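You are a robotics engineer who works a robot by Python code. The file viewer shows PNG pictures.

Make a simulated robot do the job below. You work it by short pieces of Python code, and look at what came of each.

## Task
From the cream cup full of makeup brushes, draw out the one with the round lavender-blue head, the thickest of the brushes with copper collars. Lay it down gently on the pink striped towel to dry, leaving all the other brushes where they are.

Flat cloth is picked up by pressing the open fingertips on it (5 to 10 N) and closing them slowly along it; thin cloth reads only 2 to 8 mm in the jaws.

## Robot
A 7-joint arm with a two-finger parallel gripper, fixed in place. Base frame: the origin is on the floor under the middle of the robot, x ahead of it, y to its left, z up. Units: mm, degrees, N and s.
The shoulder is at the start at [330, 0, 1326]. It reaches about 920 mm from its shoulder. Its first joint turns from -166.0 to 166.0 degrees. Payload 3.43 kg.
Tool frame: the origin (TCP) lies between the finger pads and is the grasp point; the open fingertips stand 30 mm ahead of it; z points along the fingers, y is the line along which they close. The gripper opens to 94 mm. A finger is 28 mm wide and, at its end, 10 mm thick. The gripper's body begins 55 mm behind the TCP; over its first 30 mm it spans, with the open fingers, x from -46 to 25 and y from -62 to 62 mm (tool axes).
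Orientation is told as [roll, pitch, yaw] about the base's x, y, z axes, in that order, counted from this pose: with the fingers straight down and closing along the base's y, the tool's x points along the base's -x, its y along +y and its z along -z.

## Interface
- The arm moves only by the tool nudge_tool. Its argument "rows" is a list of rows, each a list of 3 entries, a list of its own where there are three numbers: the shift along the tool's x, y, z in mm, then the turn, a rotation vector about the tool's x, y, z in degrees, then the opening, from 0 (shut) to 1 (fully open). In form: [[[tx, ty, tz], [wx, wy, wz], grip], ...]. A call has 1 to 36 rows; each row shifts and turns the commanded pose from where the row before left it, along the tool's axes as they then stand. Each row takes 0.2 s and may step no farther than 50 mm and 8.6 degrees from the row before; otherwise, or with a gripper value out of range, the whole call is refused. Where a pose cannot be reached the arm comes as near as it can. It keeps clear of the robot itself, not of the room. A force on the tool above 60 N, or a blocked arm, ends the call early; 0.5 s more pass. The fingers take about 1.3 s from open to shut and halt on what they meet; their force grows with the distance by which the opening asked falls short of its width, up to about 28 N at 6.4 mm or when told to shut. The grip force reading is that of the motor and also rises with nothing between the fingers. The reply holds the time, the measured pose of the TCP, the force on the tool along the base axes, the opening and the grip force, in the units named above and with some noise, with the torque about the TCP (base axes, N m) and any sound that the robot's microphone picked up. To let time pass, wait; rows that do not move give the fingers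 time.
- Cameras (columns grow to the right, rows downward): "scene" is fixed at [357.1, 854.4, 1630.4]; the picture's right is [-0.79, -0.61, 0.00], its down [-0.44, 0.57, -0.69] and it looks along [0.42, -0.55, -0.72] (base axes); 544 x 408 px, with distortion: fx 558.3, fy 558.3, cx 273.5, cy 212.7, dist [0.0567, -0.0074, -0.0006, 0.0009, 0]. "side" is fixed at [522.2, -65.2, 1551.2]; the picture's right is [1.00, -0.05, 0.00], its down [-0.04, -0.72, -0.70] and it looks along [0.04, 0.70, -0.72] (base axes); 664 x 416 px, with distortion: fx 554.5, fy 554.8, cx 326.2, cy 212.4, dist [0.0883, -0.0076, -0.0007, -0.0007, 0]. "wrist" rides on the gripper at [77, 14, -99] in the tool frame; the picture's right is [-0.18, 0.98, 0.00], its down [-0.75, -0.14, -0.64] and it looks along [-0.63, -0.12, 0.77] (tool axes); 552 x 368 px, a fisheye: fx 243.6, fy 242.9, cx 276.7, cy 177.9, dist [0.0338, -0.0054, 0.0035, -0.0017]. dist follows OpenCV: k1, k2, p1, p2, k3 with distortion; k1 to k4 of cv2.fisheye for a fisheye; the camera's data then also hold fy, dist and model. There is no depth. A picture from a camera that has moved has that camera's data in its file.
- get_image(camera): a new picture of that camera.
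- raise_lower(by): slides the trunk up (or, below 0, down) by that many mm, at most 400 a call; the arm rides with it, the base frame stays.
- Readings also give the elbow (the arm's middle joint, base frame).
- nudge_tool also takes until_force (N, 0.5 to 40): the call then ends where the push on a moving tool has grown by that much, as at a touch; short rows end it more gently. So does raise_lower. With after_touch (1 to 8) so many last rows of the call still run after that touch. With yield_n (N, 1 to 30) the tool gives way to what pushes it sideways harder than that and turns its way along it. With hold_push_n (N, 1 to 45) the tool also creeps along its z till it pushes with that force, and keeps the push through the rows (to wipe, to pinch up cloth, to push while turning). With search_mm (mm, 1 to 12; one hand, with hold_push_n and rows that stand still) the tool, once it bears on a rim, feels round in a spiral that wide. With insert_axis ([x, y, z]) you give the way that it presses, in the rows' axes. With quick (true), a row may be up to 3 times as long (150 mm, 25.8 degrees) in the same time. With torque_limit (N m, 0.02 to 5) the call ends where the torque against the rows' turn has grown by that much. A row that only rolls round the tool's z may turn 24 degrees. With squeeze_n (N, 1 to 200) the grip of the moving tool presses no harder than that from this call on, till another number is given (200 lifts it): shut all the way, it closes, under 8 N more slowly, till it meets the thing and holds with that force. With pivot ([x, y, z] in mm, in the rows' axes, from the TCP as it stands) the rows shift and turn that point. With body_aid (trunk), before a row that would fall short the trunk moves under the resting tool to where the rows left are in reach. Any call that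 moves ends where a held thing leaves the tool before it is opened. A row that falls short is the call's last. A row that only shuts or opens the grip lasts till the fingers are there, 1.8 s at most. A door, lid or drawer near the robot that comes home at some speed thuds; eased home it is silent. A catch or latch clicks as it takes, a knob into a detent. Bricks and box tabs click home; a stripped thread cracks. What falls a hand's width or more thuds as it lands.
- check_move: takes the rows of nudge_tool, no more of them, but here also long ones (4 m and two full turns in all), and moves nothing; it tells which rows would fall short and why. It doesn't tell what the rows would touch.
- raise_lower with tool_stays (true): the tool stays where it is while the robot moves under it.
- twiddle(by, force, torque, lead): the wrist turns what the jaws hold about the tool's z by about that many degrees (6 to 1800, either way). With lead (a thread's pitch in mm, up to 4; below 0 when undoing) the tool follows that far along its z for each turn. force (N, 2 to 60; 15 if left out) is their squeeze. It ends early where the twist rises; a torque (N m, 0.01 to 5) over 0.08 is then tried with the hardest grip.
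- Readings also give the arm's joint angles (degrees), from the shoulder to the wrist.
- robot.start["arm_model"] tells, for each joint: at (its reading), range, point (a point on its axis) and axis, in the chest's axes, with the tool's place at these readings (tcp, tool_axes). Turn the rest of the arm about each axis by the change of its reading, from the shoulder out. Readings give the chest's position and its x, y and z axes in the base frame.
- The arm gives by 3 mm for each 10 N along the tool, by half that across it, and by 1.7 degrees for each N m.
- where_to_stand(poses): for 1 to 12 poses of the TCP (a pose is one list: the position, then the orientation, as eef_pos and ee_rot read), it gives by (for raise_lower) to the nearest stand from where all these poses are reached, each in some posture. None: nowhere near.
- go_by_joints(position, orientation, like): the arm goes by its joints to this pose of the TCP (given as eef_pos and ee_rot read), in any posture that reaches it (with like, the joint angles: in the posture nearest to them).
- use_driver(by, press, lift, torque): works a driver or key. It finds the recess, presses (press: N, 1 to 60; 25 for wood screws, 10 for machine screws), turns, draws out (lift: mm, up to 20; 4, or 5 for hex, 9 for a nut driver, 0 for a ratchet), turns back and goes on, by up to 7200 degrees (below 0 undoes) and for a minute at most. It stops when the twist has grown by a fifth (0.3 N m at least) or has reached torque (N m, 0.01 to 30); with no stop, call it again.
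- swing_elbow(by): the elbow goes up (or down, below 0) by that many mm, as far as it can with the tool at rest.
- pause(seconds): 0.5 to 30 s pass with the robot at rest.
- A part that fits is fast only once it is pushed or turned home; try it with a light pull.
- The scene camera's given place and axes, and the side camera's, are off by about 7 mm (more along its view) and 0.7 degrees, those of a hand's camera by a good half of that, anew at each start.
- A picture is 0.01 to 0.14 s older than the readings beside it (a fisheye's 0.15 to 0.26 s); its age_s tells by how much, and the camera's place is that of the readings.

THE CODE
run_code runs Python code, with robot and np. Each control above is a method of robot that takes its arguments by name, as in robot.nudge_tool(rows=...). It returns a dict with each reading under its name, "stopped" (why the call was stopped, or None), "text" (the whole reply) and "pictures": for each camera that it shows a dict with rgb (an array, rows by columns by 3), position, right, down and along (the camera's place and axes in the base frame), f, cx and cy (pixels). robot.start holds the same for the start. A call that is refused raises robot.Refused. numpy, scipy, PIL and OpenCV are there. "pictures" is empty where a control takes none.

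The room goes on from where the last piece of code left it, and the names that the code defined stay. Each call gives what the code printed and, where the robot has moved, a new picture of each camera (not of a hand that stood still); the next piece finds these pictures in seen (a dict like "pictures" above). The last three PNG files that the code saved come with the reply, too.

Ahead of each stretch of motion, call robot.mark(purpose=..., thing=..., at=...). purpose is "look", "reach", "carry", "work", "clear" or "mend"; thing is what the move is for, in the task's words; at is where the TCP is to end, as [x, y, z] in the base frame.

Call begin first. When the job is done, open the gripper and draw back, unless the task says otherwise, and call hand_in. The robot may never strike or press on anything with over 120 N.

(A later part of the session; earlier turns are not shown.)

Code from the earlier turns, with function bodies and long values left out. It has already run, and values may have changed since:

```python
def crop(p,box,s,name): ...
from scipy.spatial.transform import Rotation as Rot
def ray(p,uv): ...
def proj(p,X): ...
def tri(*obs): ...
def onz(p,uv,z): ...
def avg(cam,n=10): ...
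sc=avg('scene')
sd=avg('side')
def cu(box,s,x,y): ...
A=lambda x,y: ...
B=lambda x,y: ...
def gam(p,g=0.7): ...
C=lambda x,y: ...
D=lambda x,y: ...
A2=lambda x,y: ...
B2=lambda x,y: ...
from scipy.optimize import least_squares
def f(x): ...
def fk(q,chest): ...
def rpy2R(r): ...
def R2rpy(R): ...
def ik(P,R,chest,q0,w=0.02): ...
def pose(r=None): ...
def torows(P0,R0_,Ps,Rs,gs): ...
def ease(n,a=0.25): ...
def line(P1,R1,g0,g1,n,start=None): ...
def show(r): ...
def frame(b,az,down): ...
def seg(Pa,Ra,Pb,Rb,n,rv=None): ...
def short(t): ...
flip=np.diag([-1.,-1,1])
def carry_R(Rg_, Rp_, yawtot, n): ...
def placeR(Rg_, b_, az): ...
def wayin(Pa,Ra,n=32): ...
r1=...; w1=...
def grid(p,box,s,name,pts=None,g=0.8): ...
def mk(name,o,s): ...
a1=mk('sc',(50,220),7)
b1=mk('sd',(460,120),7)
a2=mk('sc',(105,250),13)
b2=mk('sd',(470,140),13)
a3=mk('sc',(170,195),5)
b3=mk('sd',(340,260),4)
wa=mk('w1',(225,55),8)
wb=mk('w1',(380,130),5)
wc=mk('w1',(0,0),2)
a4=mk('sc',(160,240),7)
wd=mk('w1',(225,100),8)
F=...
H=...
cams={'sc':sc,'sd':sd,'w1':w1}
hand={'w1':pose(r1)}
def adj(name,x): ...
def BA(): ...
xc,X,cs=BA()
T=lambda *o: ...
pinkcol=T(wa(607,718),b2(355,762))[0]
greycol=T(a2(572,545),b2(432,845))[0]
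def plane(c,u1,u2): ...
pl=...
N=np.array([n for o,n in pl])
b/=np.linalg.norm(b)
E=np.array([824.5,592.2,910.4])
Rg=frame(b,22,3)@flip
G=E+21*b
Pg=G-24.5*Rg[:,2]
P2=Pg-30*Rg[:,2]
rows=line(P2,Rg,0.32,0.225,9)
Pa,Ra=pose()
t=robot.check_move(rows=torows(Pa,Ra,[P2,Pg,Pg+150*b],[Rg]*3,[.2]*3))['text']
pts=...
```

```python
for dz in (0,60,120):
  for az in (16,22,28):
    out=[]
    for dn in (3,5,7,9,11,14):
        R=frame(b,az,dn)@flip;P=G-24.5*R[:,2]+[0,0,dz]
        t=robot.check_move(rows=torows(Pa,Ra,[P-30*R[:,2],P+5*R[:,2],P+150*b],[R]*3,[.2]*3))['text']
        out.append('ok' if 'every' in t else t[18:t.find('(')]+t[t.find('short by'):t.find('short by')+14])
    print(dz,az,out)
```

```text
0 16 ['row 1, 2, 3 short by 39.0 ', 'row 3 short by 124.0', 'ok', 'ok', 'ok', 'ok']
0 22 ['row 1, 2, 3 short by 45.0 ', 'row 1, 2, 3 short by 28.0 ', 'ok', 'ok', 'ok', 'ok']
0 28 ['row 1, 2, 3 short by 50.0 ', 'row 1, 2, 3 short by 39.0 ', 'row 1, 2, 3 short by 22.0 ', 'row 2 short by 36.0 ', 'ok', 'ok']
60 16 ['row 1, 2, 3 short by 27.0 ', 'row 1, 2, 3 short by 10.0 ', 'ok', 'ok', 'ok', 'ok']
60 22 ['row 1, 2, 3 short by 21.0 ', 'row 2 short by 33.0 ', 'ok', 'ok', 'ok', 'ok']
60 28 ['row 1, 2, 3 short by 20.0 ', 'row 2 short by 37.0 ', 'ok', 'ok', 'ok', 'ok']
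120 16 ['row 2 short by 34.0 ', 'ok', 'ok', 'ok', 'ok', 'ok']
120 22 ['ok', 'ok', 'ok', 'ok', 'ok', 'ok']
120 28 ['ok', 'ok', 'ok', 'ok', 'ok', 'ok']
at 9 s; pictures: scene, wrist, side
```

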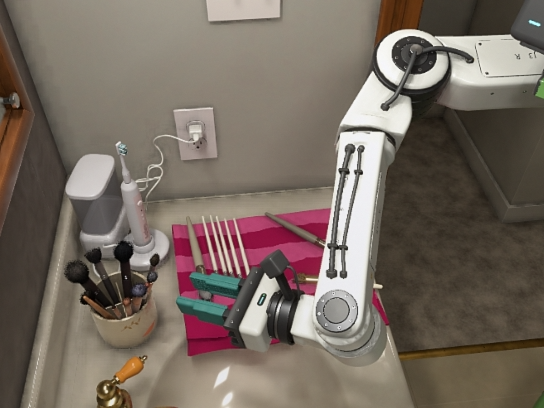

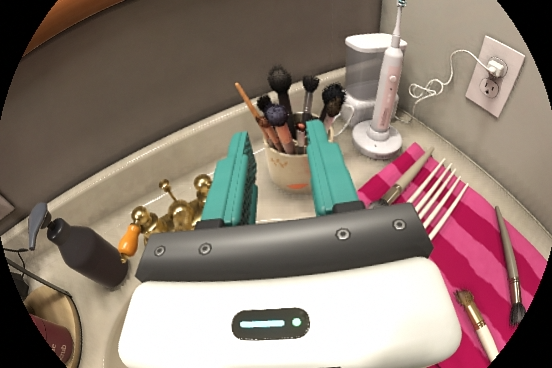

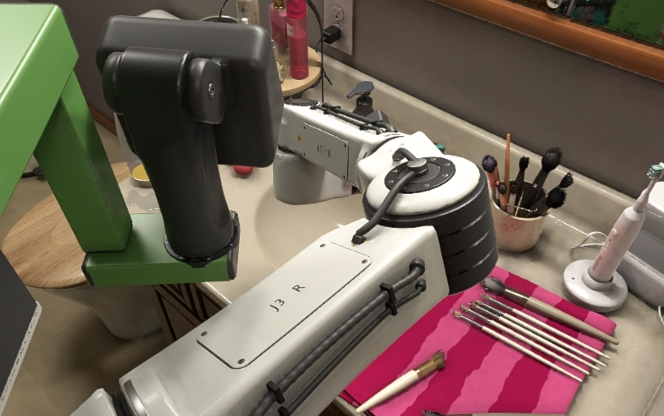

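```python
Rg=frame(b,21,9)@flip;G=E+21*b;Pg=G-24.7*Rg[:,2];P2=Pg-30*Rg[:,2];print(G,Pg,P2)
rows=line(P2,Rg,0.32,0.225,8)
t=robot.check_move(rows=rows+torows(P2,Rg,[Pg+4*Rg[:,2],Pg+150*b],[Rg]*2,[.2]*2))['text'];print(t)
if 'every row' in t:
    robot.mark(purpose='reach',thing='lavender-blue brush',at=Pg.round().tolist())
    cur=robot.nudge_tool(rows=rows);show(cur)
    r2=cur;w2=avg('wrist');sc2=avg('scene');sd2=avg('side')
    cams['w2']=w2;hand['w2']=pose(r2);cs['w2']=adj('w2',xc)
    pts=[E+b*s for s in range(-10,70,10)]+[X['peach'],X['peachcol'],X['pink'],pinkcol]
    grid(cs['w2'],(210,40,370,180),7,'a.png',pts)
    grid(sc2,(90,240,230,350),7,'b.png')
    grid(sd2,(420,120,560,260),7,'c.png')
```

```text
[817.57015592 592.26299858 930.22355398] [794.79461931 583.5202892  934.08748526] [767.13202425 572.90161384 938.78051921]
every row is in reach
{'stopped': None, 'time_s': 11.1, 'eef_pos': [766.5, 572.7, 938.6], 'ee_rot': [40.9, 78.2, -117.8], 'ft_force': [0.8, 0.5, 0.2], 'ft_torque': [0.0, 0.01, 0.01], 'gripper_width': 21.1, 'grasp_force': 0.0, 'joint angles': [-36.9, 90.4, -123.2, 70.9, -163.3, 79.7, 112.4], 'elbow': [607.4, 249.7, 1190.6], "joints allow a turn about the tool's z of": [60.0, 0.0], 'trunk travel left (down, up)': [-401.0, 209.0], 'chest position': [328.8, 0.3, 1206.4]}
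at 11 s; pictures: scene, wrist, side, a.png, b.png, c.png
```

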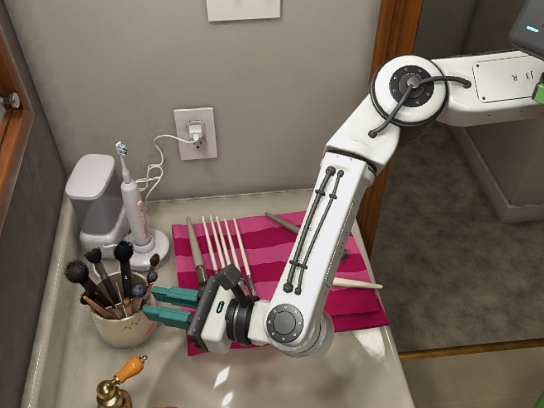

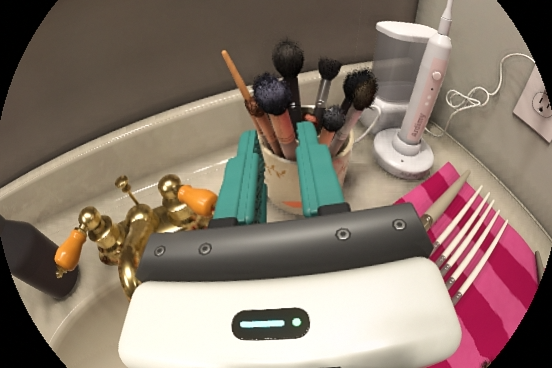

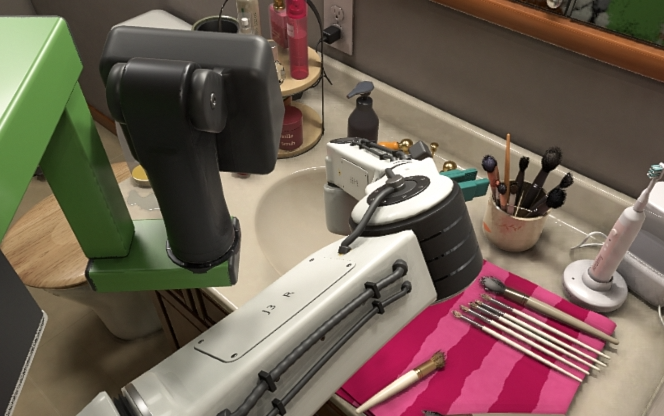

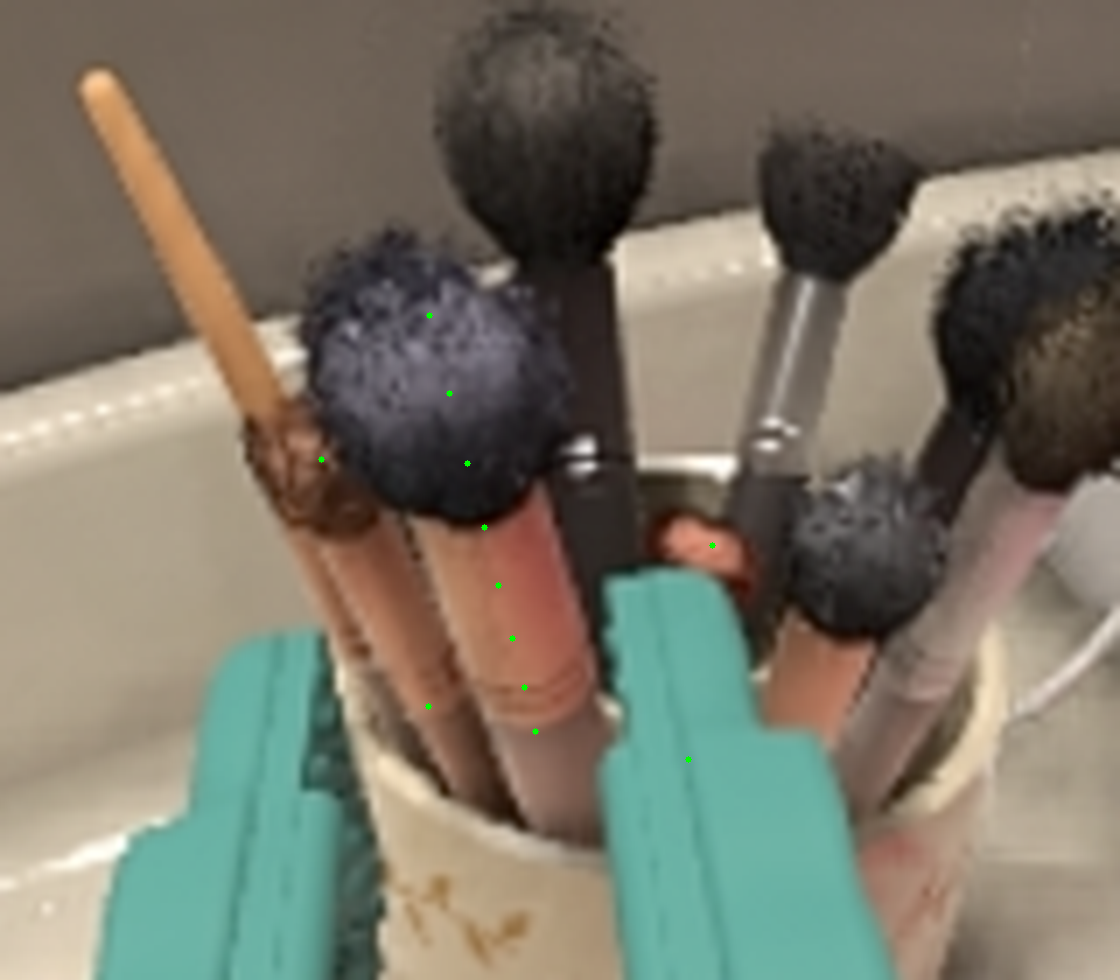

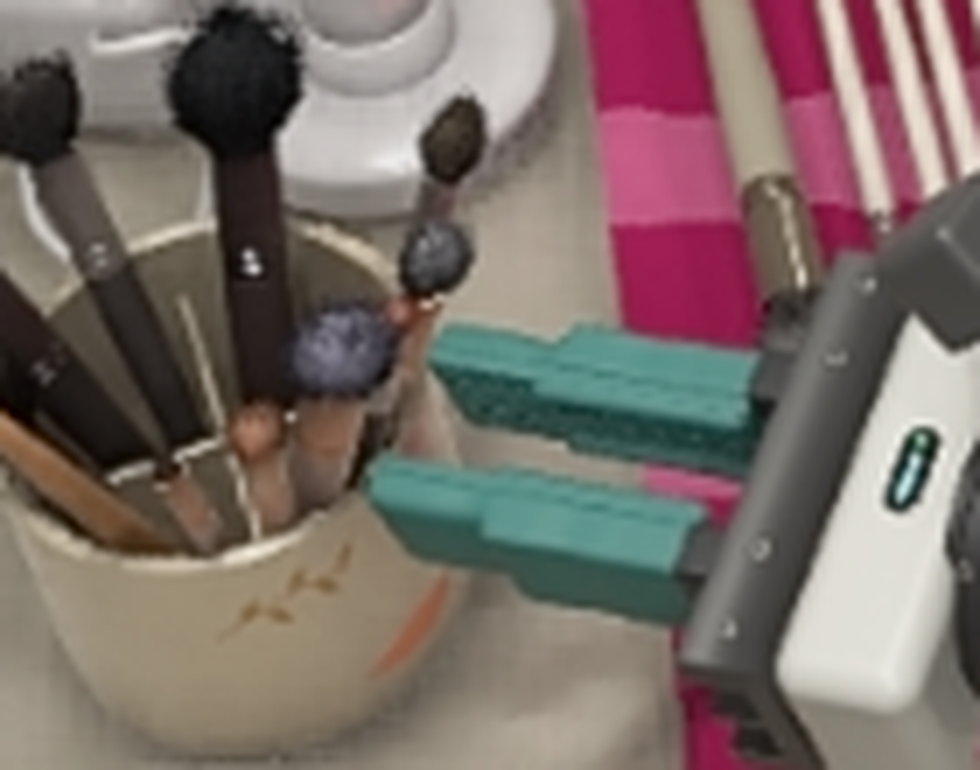

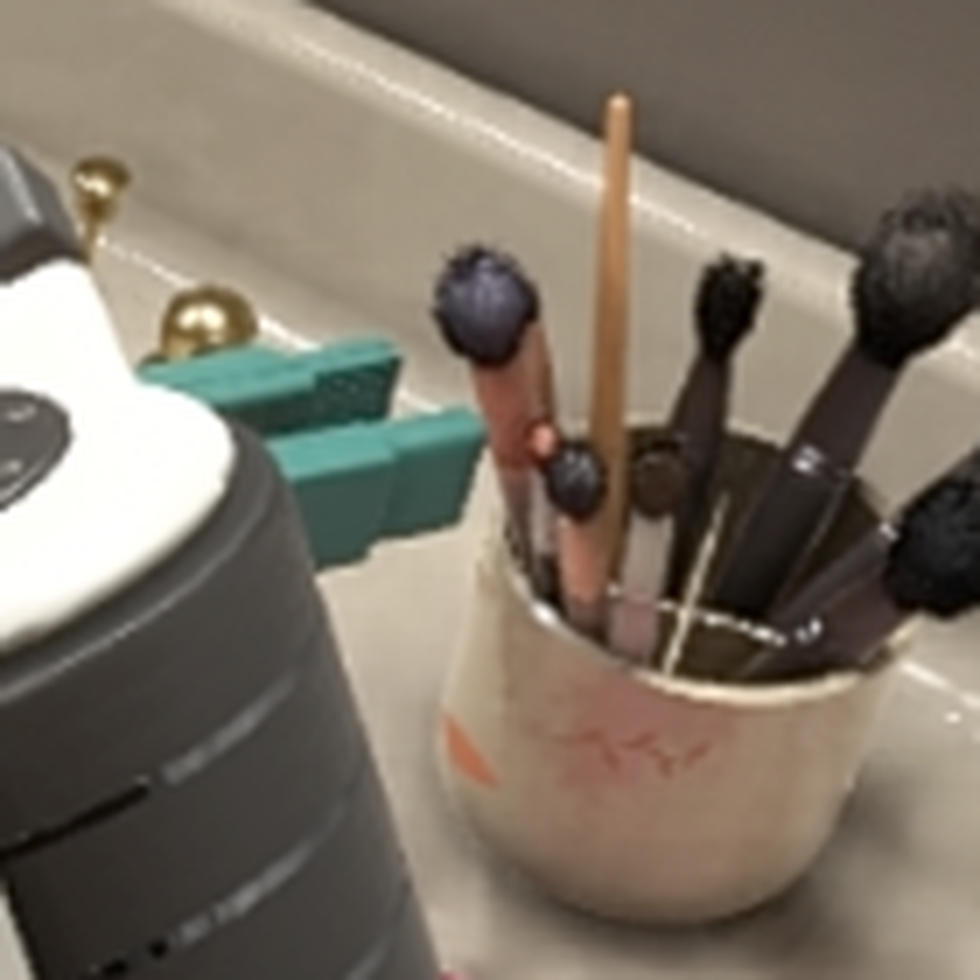

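```python
we=mk('w2',(210,40),7);a5=mk('sc',(90,240),7);b5=mk('sd',(420,120),7)
F['lav'].append(we(440,390));F['wood'].append(we(97,86));F['biggrey'].append(we(548,135));F['fan'].append(we(835,200));F['pink'].append(we(703,552));F['grey'].append(we(866,548));F['peach'].append(we(318,470))
F['colend']=[a2(405,690),b2(300,595),wa(488,678),we(538,690)]
F['peachcol']=[wa(405,685),we(435,700)]
F['fR2']=[we(607,582),a5(430,360),b5(468,409)];F['fL2']=[we(326,632),a5(382,456),b5(402,352)]
F['s1b']=[a5(728,627),('w2',H['s1'][1][1])];F['s4b']=[a5(868,284),('w2',H['s4'][1][1])]
xc,X,cs=BA()
Pc,Rc=pose(r2)
for n in('fR2','fL2','s1b','s4b','lav','colend','peach','peachcol','pink','grey'): print(n,(Rc.T@(X[n]-Pc)).round(1))
# collar edges in the close wrist picture
for u in((415,525),(548,485),(485,700),(600,670)):
    o,d=ray(cs['w2'],we(*u)[1]);o=Rc.T@(o-Pc);d=Rc.T@d
    bt=Rc.T@b;Et=Rc.T@(X['colend']-Pc);n=np.cross(bt,[0,1,0]);k=((Et-o)@n)/(d@n);print(u,(o+k*d).round(1))
```

```text
[ 4.71 -4.68 -1.29  0.1   0.78  0.63 -5.11 -0.65  1.1  -0.42  0.57 -0.18
  2.8  -1.14 -5.55 -0.15 -0.2  -0.08] 0.6693506247300337
lav [806.6 592.4 957.9] [np.float64(0.2), np.float64(0.3), np.float64(0.1), np.float64(0.3)]
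wood [850.8 651.8 968.1] [np.float64(0.2), np.float64(0.4), np.float64(0.3), np.float64(0.4)]
biggrey [920.7 620.1 936.8] [np.float64(0.3), np.float64(0.2), np.float64(0.3), np.float64(0.4)]
fan [934.9 578.8 925.5] [np.float64(0.3), np.float64(0.2), np.float64(0.5), np.float64(0.4)]
bigblk [905.6 542.9 924.8] [np.float64(0.3), np.float64(0.2), np.float64(1.0)]
olive [831.9 537.9 955. ] [np.float64(0.1), np.float64(0.9), np.float64(0.9)]
pink [818.3 570.4 936.6] [np.float64(0.6), np.float64(0.3), np.float64(0.4), np.float64(0.4)]
peach [816.7 610.9 940.2] [np.float64(0.2), np.float64(0.2), np.float64(0.3)]
grey [822.  555.5 938.3] [np.float64(0.4), np.float64(0.3), np.float64(0.4)]
colend [824.5 591.5 909. ] [np.float64(0.8), np.float64(1.0), np.float64(0.7), np.float64(1.2)]
peachcol [840.1 610.1 890.7] [np.float64(0.8), np.float64(0.5)]
gtip [963.  352.7 807.6] [np.float64(0.1), np.float64(0.1), np.float64(0.3)]
t1 [943.7 330.9 803.7] [np.float64(0.1), np.float64(0.0), np.float64(0.2)]
t2 [934.7 318.7 803.3] [np.float64(0.5), np.float64(0.4), np.float64(0.2)]
t3 [922.2 312.9 803.2] [np.float64(0.1), np.float64(0.0), np.float64(0.2)]
t4 [905.1 307.5 803.6] [np.float64(0.3), np.float64(0.1), np.float64(0.3)]
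t5 [889.8 296.6 805. ] [np.float64(0.1), np.float64(0.2), np.float64(0.3)]
dtip [847.6 247.1 807.3] [np.float64(0.1), np.float64(0.1)]
dcol [726.5 239.7 805.8] [np.float64(0.5), np.float64(0.8)]
wcol [657.8 313.1 812.6] [np.float64(0.3), np.float64(0.3), np.float64(0.3)]
whead [697.  336.4 810.2] [np.float64(0.1), np.float64(0.2), np.float64(0.2)]
wtip [570.3 263.  814.8] [np.float64(0.1), np.float64(0.1)]
gcol [856.5 430.  809.1] [np.float64(0.7), np.float64(0.8), np.float64(0.2)]
tc [972.5 387.4 807.1] [np.float64(0.1), np.float64(0.2)]
t5col [774.7 387.7 806.4] [np.float64(0.5), np.float64(0.4)]
fR2 [802.  575.8 942.7] [np.float64(0.5), np.float64(0.9), np.float64(0.2)]
fL2 [792.3 599.  939.6] [np.float64(0.5), np.float64(0.3), np.float64(0.4)]
s1b [696.5 591.9 961.9] [np.float64(0.0), np.float64(0.0)]
s4b [723.5 520.9 975.5] [np.float64(0.1), np.float64(0.0)]
led [ 21.4   6.9 -87.1] []
s1 [ 19.5 -39.4 -61.8] []
s2 [ 19.4 -21.7 -61.7] []
s3 [ 19.4  21.8 -61.7] []
s4 [ 19.5  39.5 -61.9] []
fR [ 9.1 18.3 30.5] []
fL [  9.3 -18.4  30.4] []
fR2 [ 7.9 10.8 33.2]
fL2 [  8.2 -14.5  32.9]
s1b [ 19.6 -40.5 -61.6]
s4b [ 22.6  36.7 -63.5]
lav [26.3 -0.7 41. ]
colend [-20.1   0.2  64.7]
peach [ 13.2 -16.3  59.5]
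peachcol [-33.1 -13.6  88.5]
pink [ 2.6 21.  47.4]
grey [ 1.9 36.3 45.3]
(415, 525) [ 9.3 -6.8 49.9]
(548, 485) [11.8  6.8 48.7]
(485, 700) [-20.9  -5.1  65.1]
(600, 670) [-18.6   8.5  64. ]
at 11 s; pictures: none, as the robot has not moved
```

```python
Pg=Pc+Rc@[-1.0,0.5,29.3]
robot.mark(purpose='reach',thing='lavender-blue brush',at=Pg.round().tolist())
s=np.diff(np.r_[0,ease(7)])
cur=robot.nudge_tool(rows=[[[-1.0*k,0.5*k,29.3*k],[0,0,0],0.225] for k in s],until_force=4);show(cur)
r3=cur;w3=avg('wrist');sc3=avg('scene');sd3=avg('side')
print(Rc.T@(pose()[0]-Pc))
grid(w3,(210,50,370,190),7,'a.png');grid(sc3,(90,240,200,350),9,'b.png');grid(sd3,(450,130,550,230),9,'c.png')
```

```text
{'stopped': None, 'time_s': 13.1, 'eef_pos': [794.1, 582.1, 932.5], 'ee_rot': [40.9, 78.2, -117.8], 'ft_force': [-0.2, 0.1, -0.5], 'ft_torque': [0.01, 0.02, -0.05], 'gripper_width': 21.1, 'grasp_force': 0.1, 'joint angles': [-37.3, 88.4, -122.6, 63.8, -164.4, 74.4, 110.8], 'elbow': [604.6, 249.4, 1176.2], "joints allow a turn about the tool's z of": [60.0, -10.0], 'trunk travel left (down, up)': [-401.0, 209.0], 'chest position': [328.8, 0.3, 1206.4]}
[-1.63836524  0.74425181 29.73368206]
at 13 s; pictures: scene, wrist, side, a.png, b.png, c.png
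```

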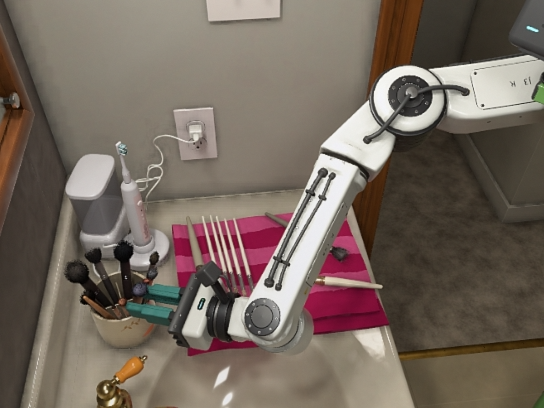

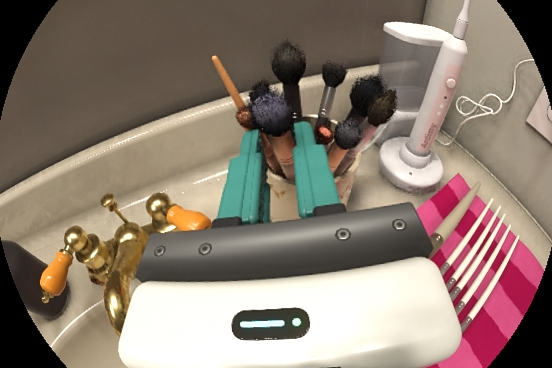

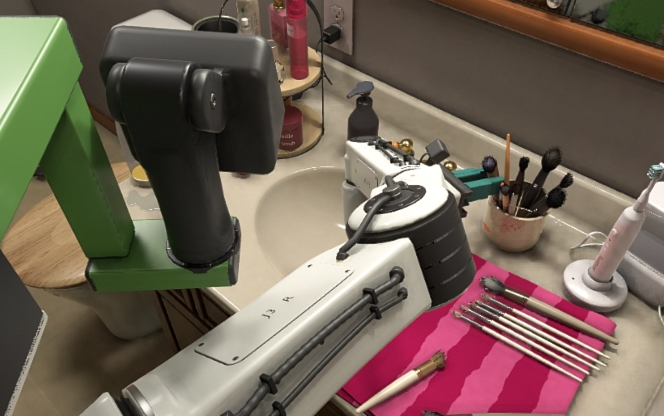

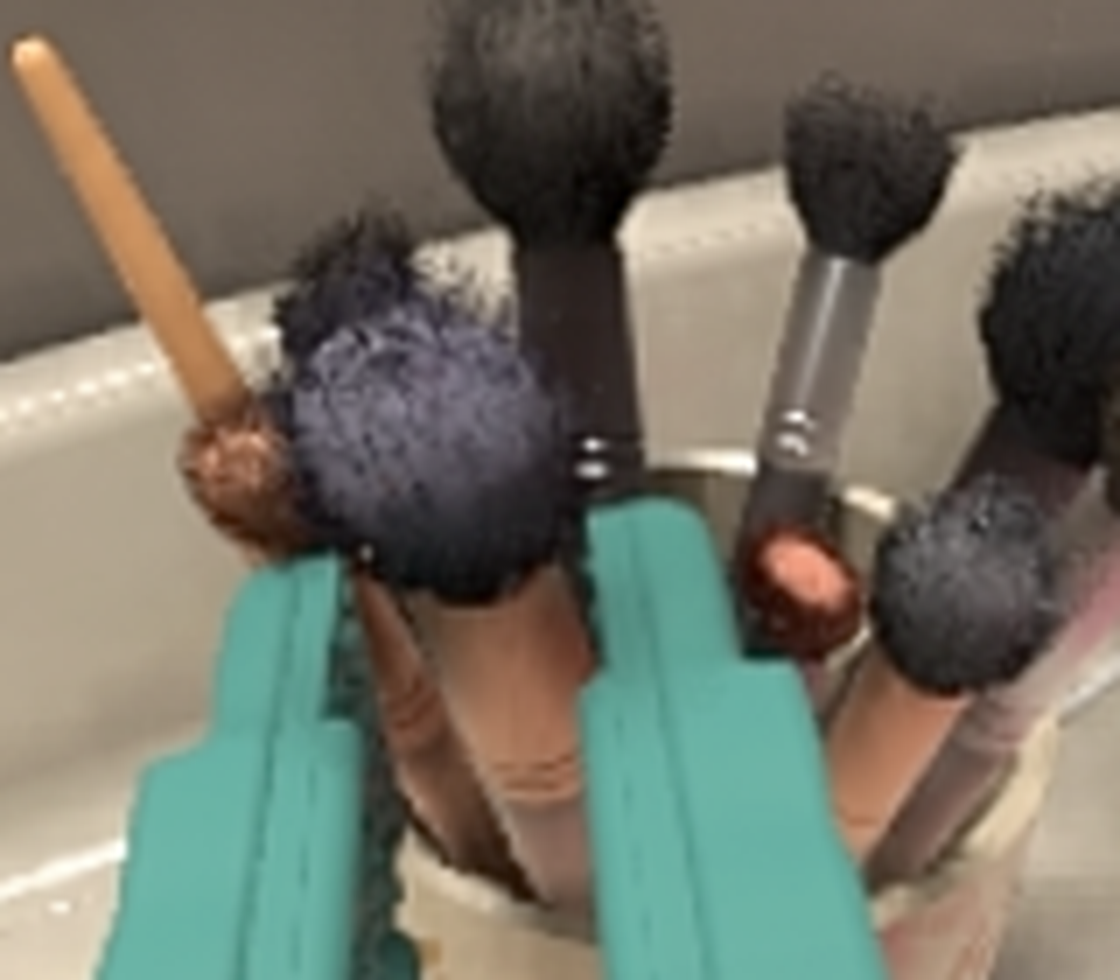

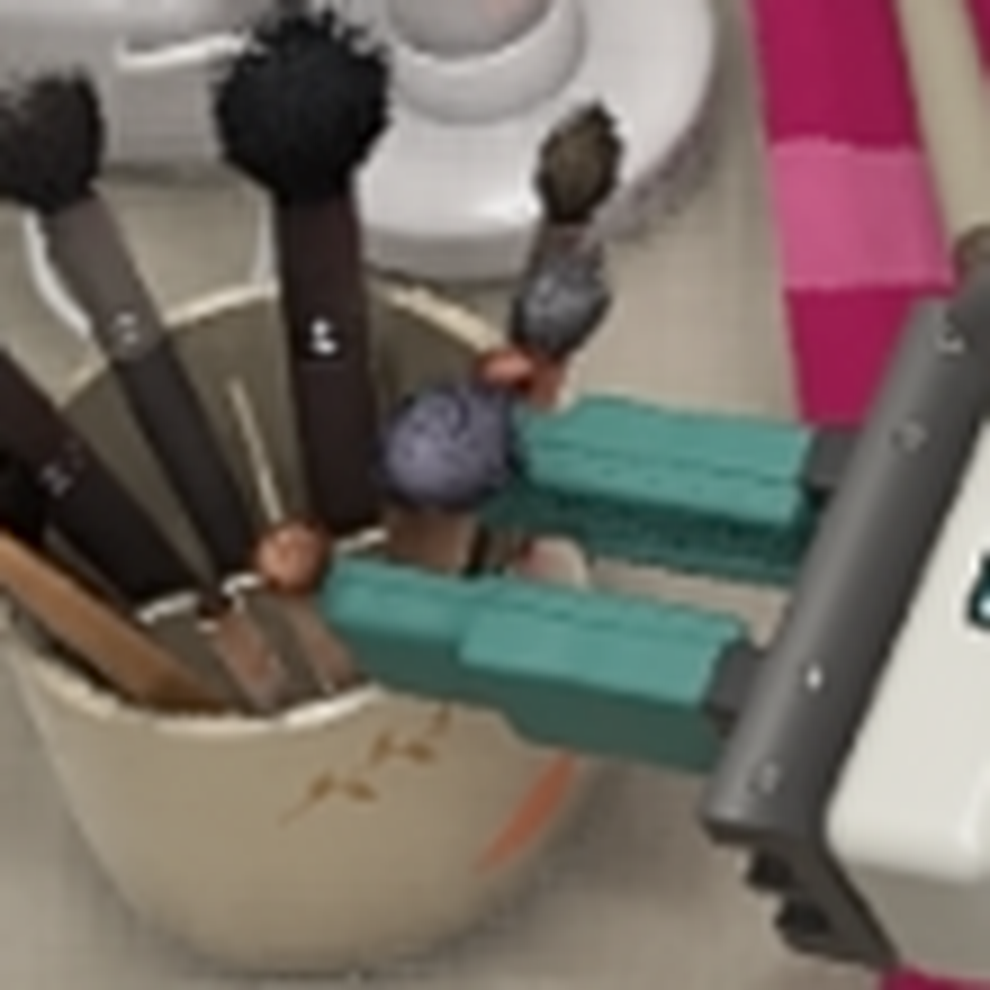

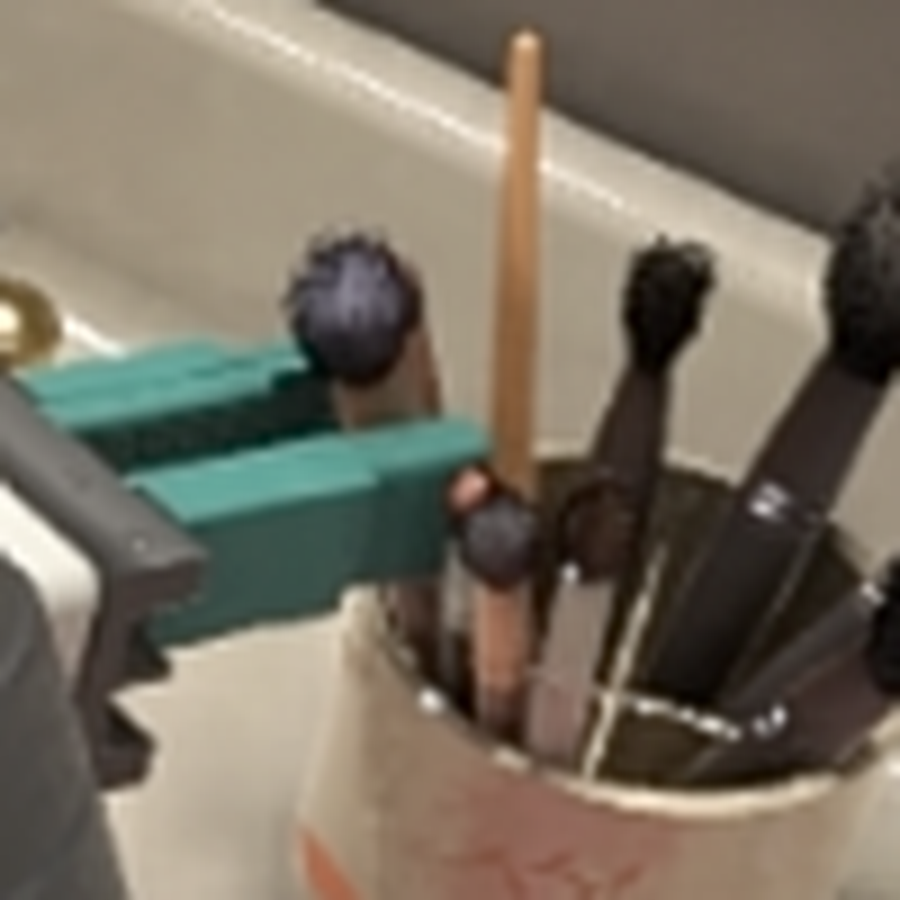

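```python
robot.mark(purpose='reach',thing='lavender-blue brush',at=pose()[0].round().tolist())
cur=robot.nudge_tool(rows=[[[0,0,0],[0,0,0],0.0]],squeeze_n=16);show(cur)
w4=avg('wrist');sc4=avg('scene');sd4=avg('side')
grid(w4,(210,50,370,190),7,'a.png');grid(sc4,(90,240,200,350),9,'b.png');grid(sd4,(450,130,550,230),9,'c.png')
```

```text
{'stopped': None, 'time_s': 14.5, 'eef_pos': [795.4, 582.1, 933.2], 'ee_rot': [42.2, 77.8, -116.4], 'ft_force': [0.3, -3.0, 1.4], 'mean force': [0.27, -1.0, 0.99], 'ft_torque': [-0.29, -0.1, -0.2], 'gripper_width': 12.7, 'grasp_force': 16.3, 'joint angles': [-37.4, 88.5, -122.6, 63.7, -164.2, 74.4, 110.3], 'elbow': [604.6, 249.4, 1176.2], "joints allow a turn about the tool's z of": [60.0, -10.0], 'trunk travel left (down, up)': [-401.0, 209.0], 'chest position': [328.8, 0.1, 1206.4]}
at 15 s; pictures: scene, wrist, side, a.png, b.png, c.png
```

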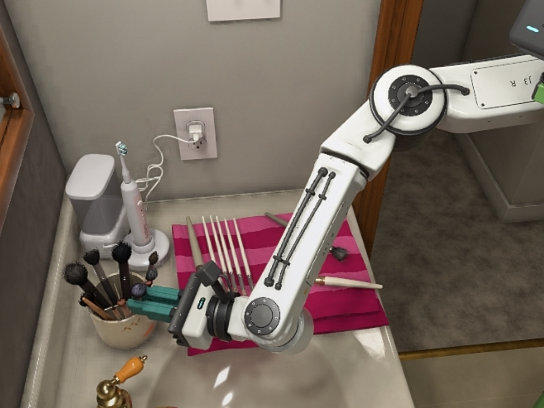

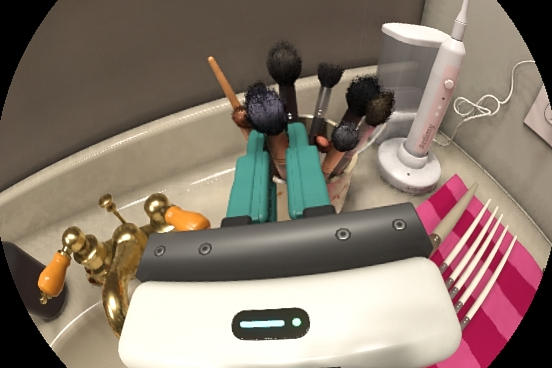

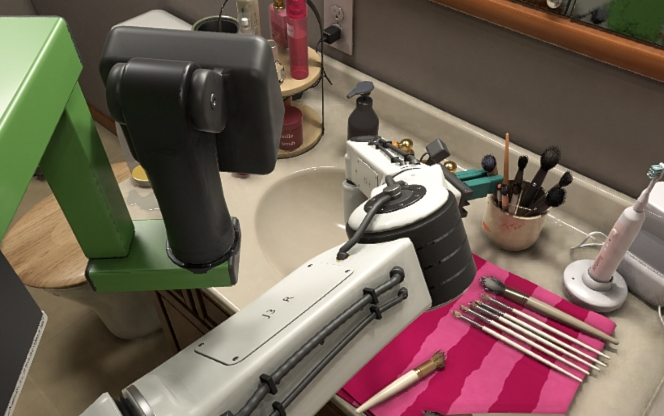

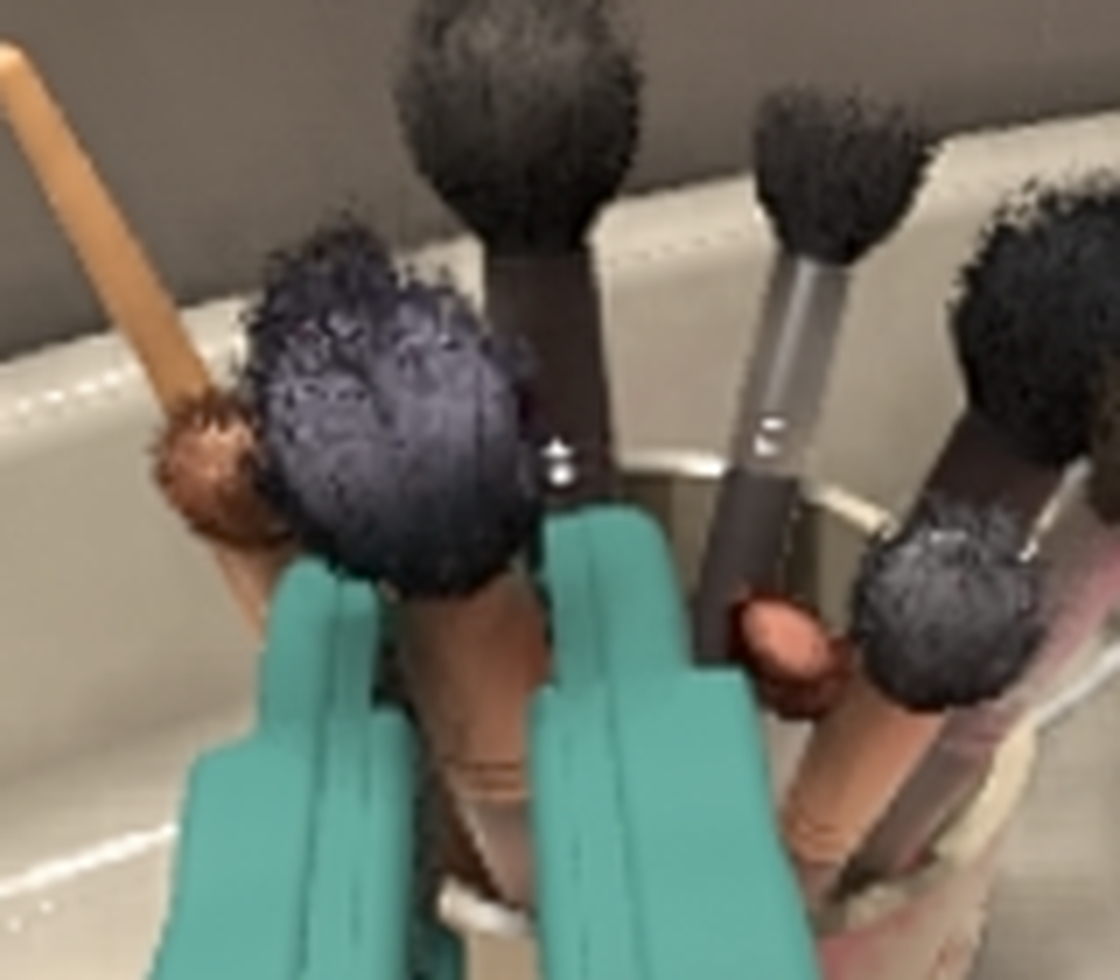

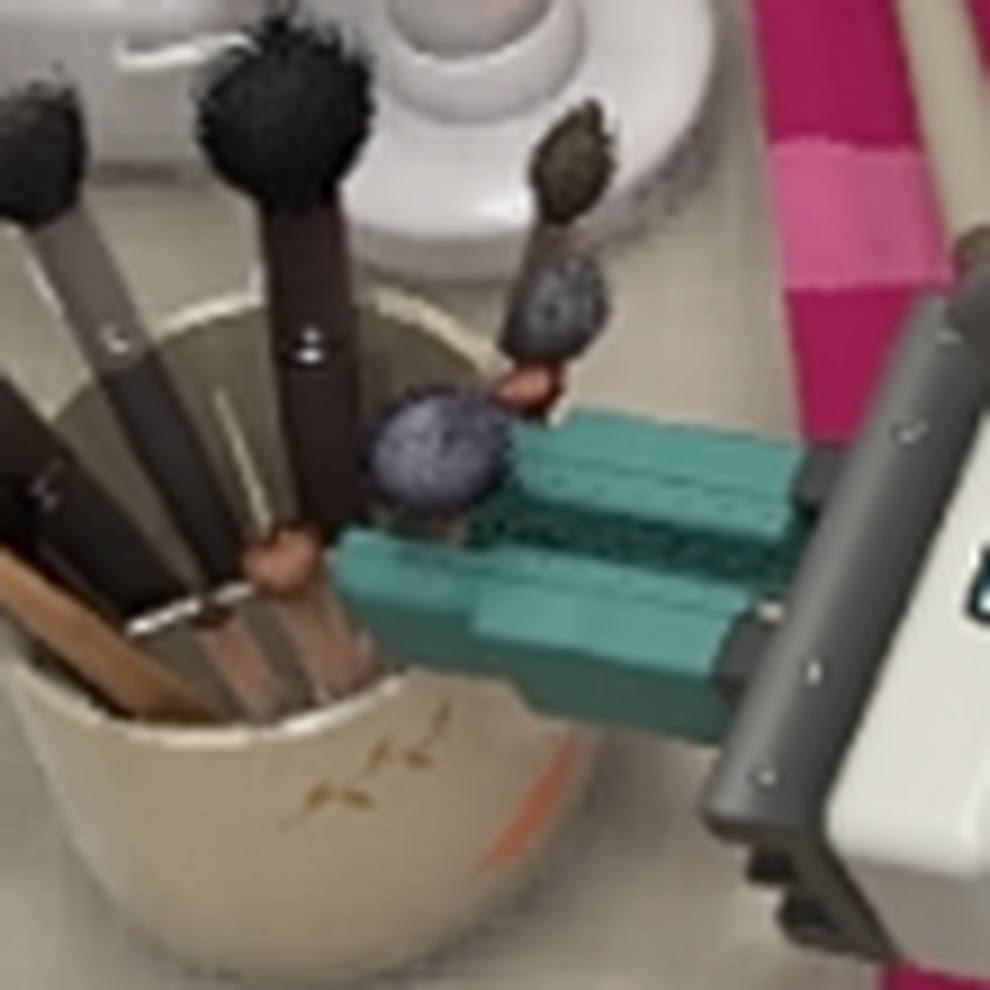

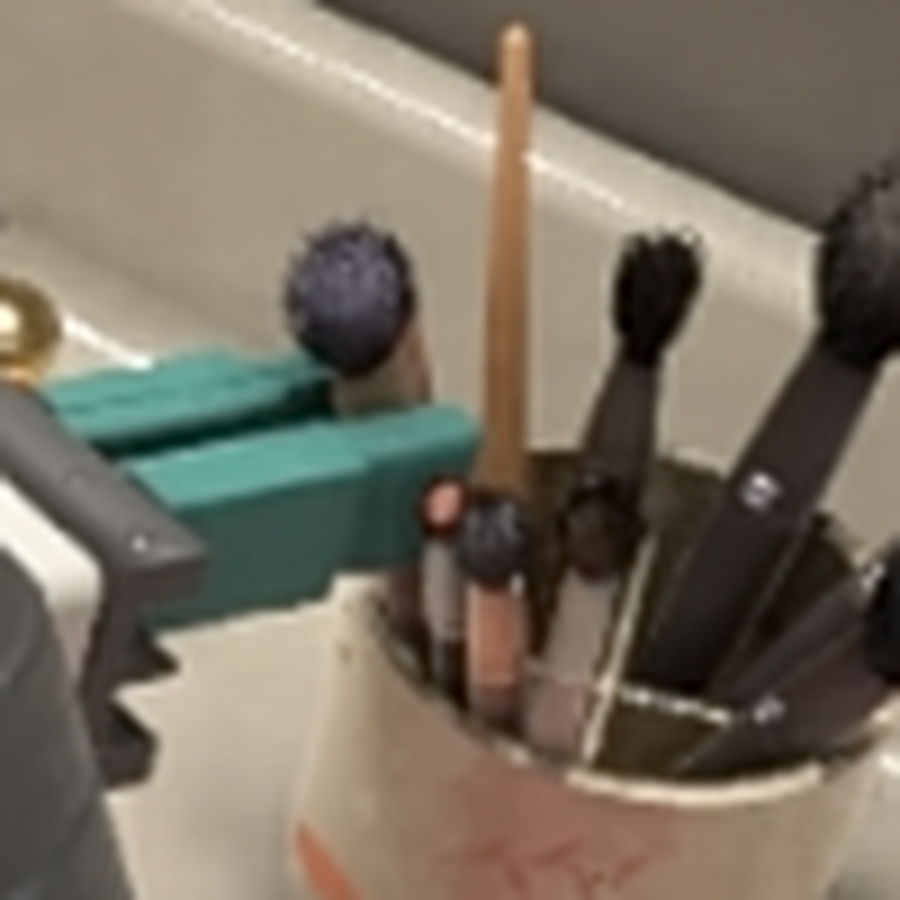

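```python
Pc,Rc=pose();Gt=np.array([0,0,24.7]);Gw=Pc+Rc@Gt
ax=np.cross(-b,Rc[:,1]);ax/=np.linalg.norm(ax)   # moves the handle tip toward tool +y
Rr=Rot.from_rotvec(ax*np.radians(2.2)).as_matrix()
b2_=Rr@b;print(b2_)
Ps=[];Rs_=[]
for kr,d in((.4,0.5),(.85,2),(1,5),(1,10),(1,16),(1,22),(1,27),(1,30)):
    R=Rot.from_rotvec(ax*np.radians(2.2*kr)).as_matrix()@Rc;Ps.append(Gw+b*d-R@Gt);Rs_.append(R)
robot.mark(purpose='carry',thing='lavender-blue brush',at=(Pc+150*b).round().tolist())
cur=robot.nudge_tool(rows=torows(Pc,Rc,Ps,Rs_,[0]*8));show(cur)
w5=avg('wrist');sc5=avg('scene');sd5=avg('side')
grid(w5,(200,60,380,230),6,'a.png');grid(sc5,(60,230,200,360),7,'b.png');grid(sd5,(450,120,590,260),7,'c.png')
```

```text
[-0.34412475  0.03821959  0.93814573]
{'stopped': None, 'time_s': 16.5, 'eef_pos': [783.8, 582.7, 960.8], 'ee_rot': [48.3, 76.9, -111.2], 'ft_force': [0.6, 0.5, 0.0], 'ft_torque': [0.01, 0.0, -0.02], 'gripper_width': 12.3, 'grasp_force': 16.1, 'joint angles': [-37.1, 91.5, -121.8, 67.2, -161.8, 77.3, 107.4], 'elbow': [606.4, 249.9, 1197.2], "joints allow a turn about the tool's z of": [60.0, 0.0], 'trunk travel left (down, up)': [-401.0, 209.0], 'chest position': [328.8, 0.3, 1206.4]}
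at 16 s; pictures: scene, wrist, side, a.png, b.png, c.png
```

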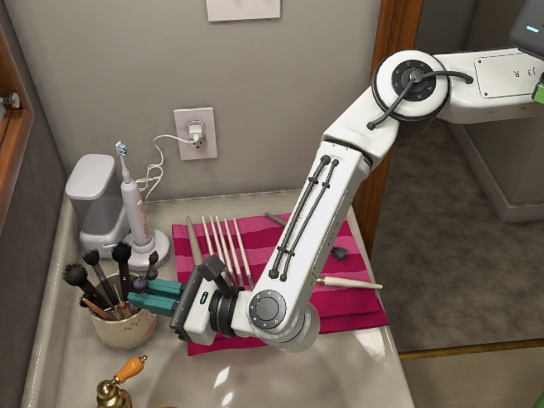

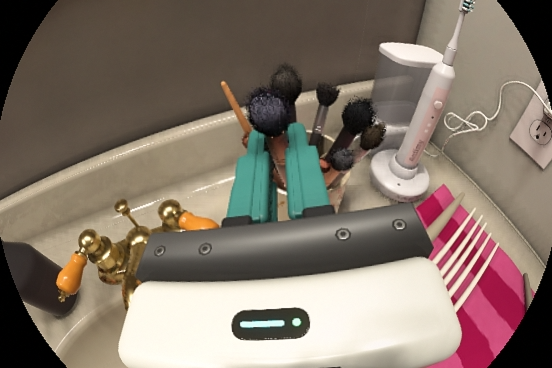

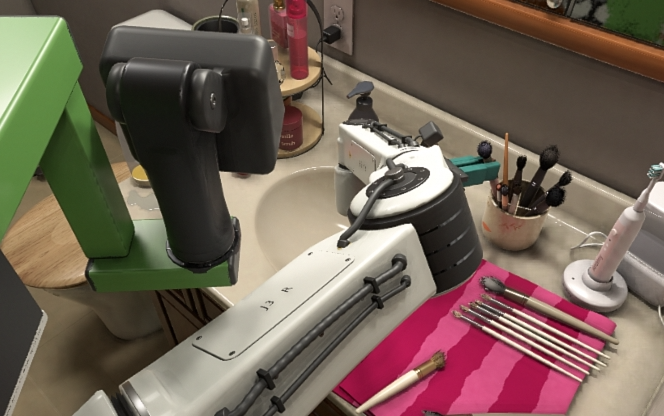

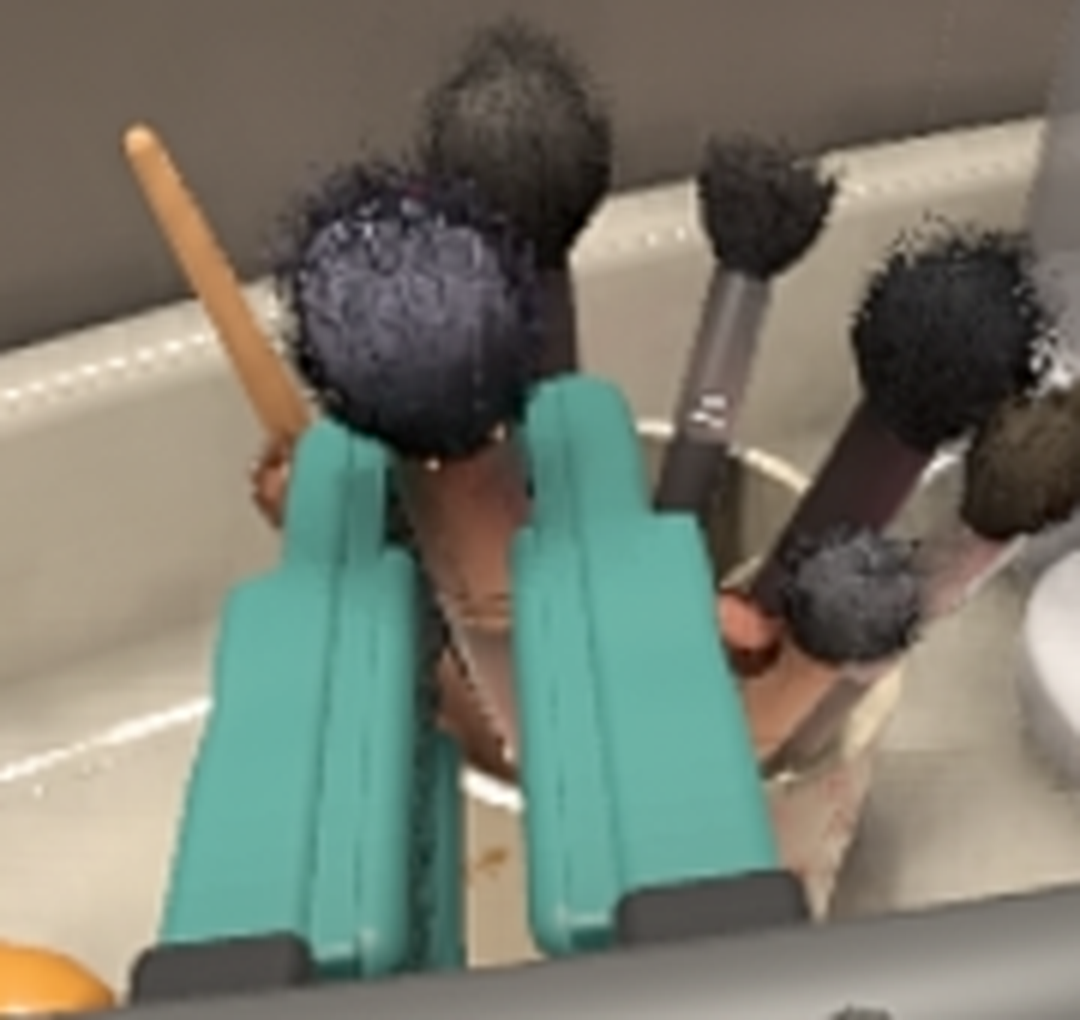

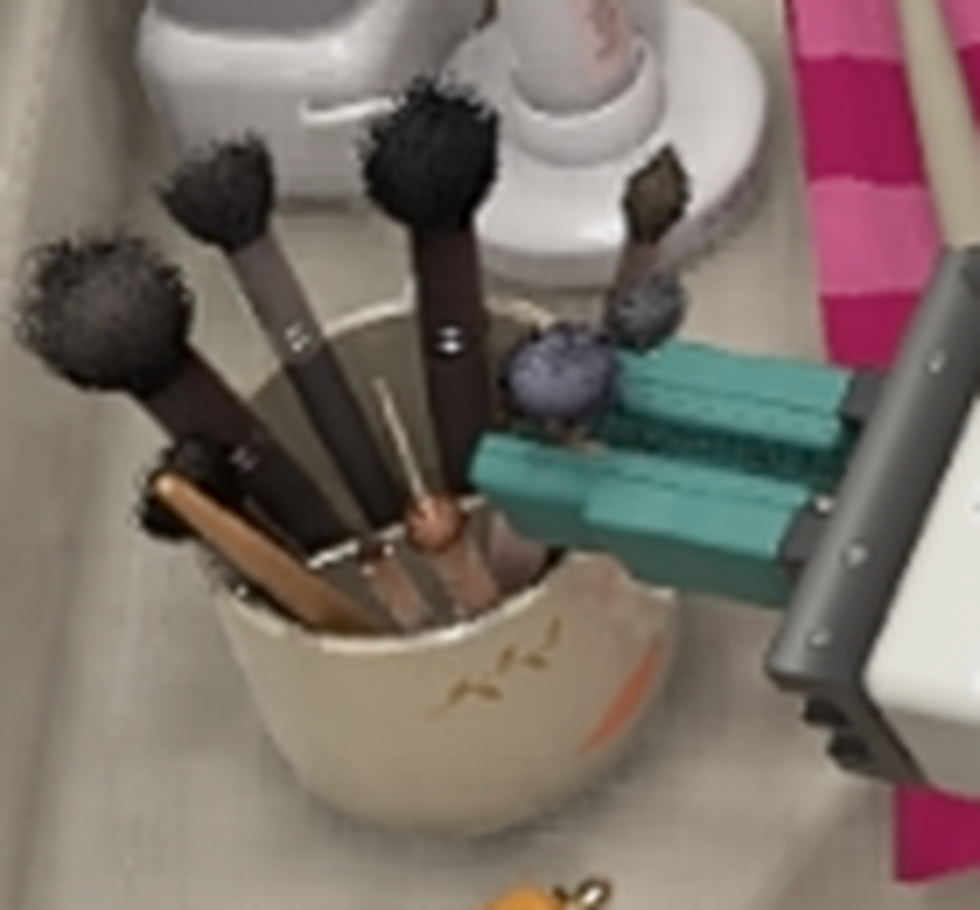

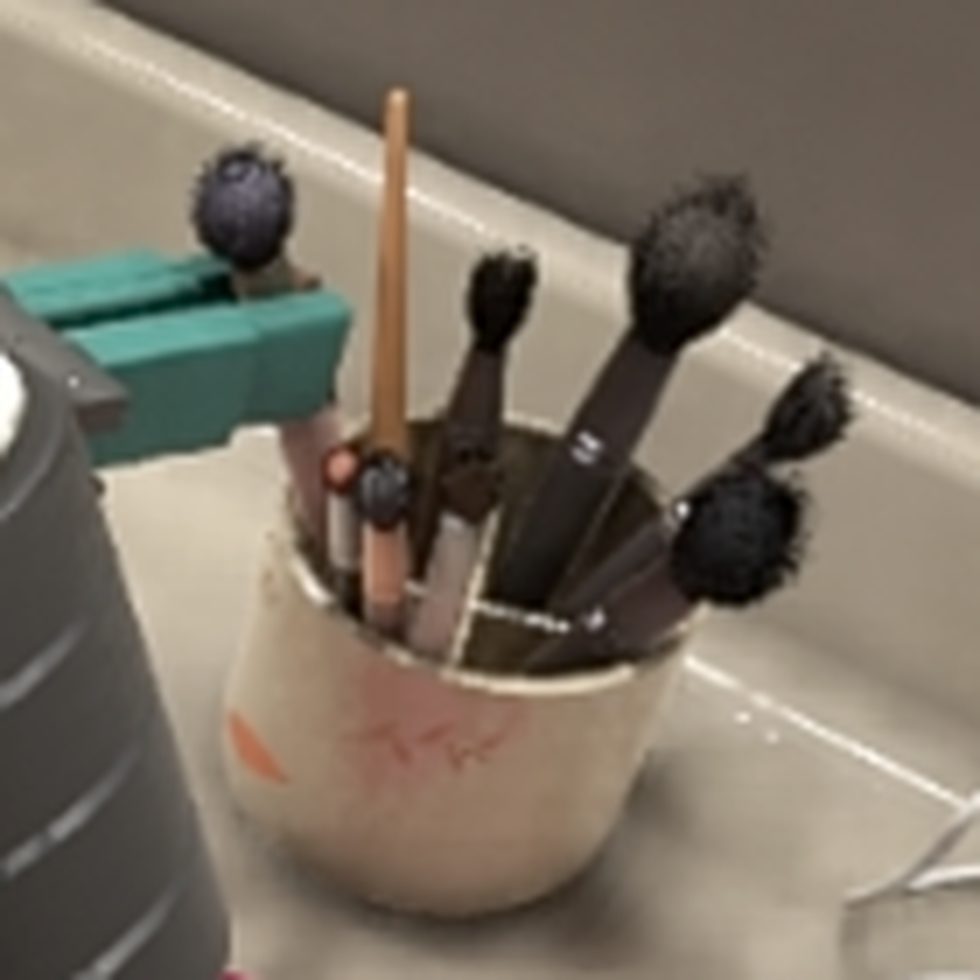

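```python
Pc,Rc=pose();dv=np.array([-0.34,0.025,0.94]);P3=Pc+125*dv
rows=line(P3,Rc,0,0,13)
t=robot.check_move(rows=rows)['text'];print(t)
if 'every' in t:
    robot.mark(purpose='carry',thing='lavender-blue brush',at=P3.round().tolist())
    cur=robot.nudge_tool(rows=rows);show(cur)
    r6=cur;w6=avg('wrist');sc6=avg('scene');sd6=avg('side')
    grid(w6,(200,60,380,230),6,'a.png');grid(sc6,(60,210,220,360),7,'b.png');grid(sd6,(430,60,600,260),5,'c.png')
```

```text
every row is in reach
{'stopped': None, 'time_s': 19.3, 'eef_pos': [742.6, 587.0, 1079.1], 'ee_rot': [48.2, 76.9, -111.3], 'ft_force': [0.0, -0.4, 0.0], 'ft_torque': [-0.02, 0.04, 0.0], 'gripper_width': 12.3, 'grasp_force': 15.4, 'joint angles': [-33.9, 102.4, -113.5, 79.6, -155.1, 85.2, 99.8], 'elbow': [615.1, 234.7, 1273.8], "joints allow a turn about the tool's z of": [80.0, 0.0], 'trunk travel left (down, up)': [-401.0, 209.0], 'chest position': [331.6, -0.8, 1207.5]}
at 19 s; pictures: scene, wrist, side, a.png, b.png, c.png
```

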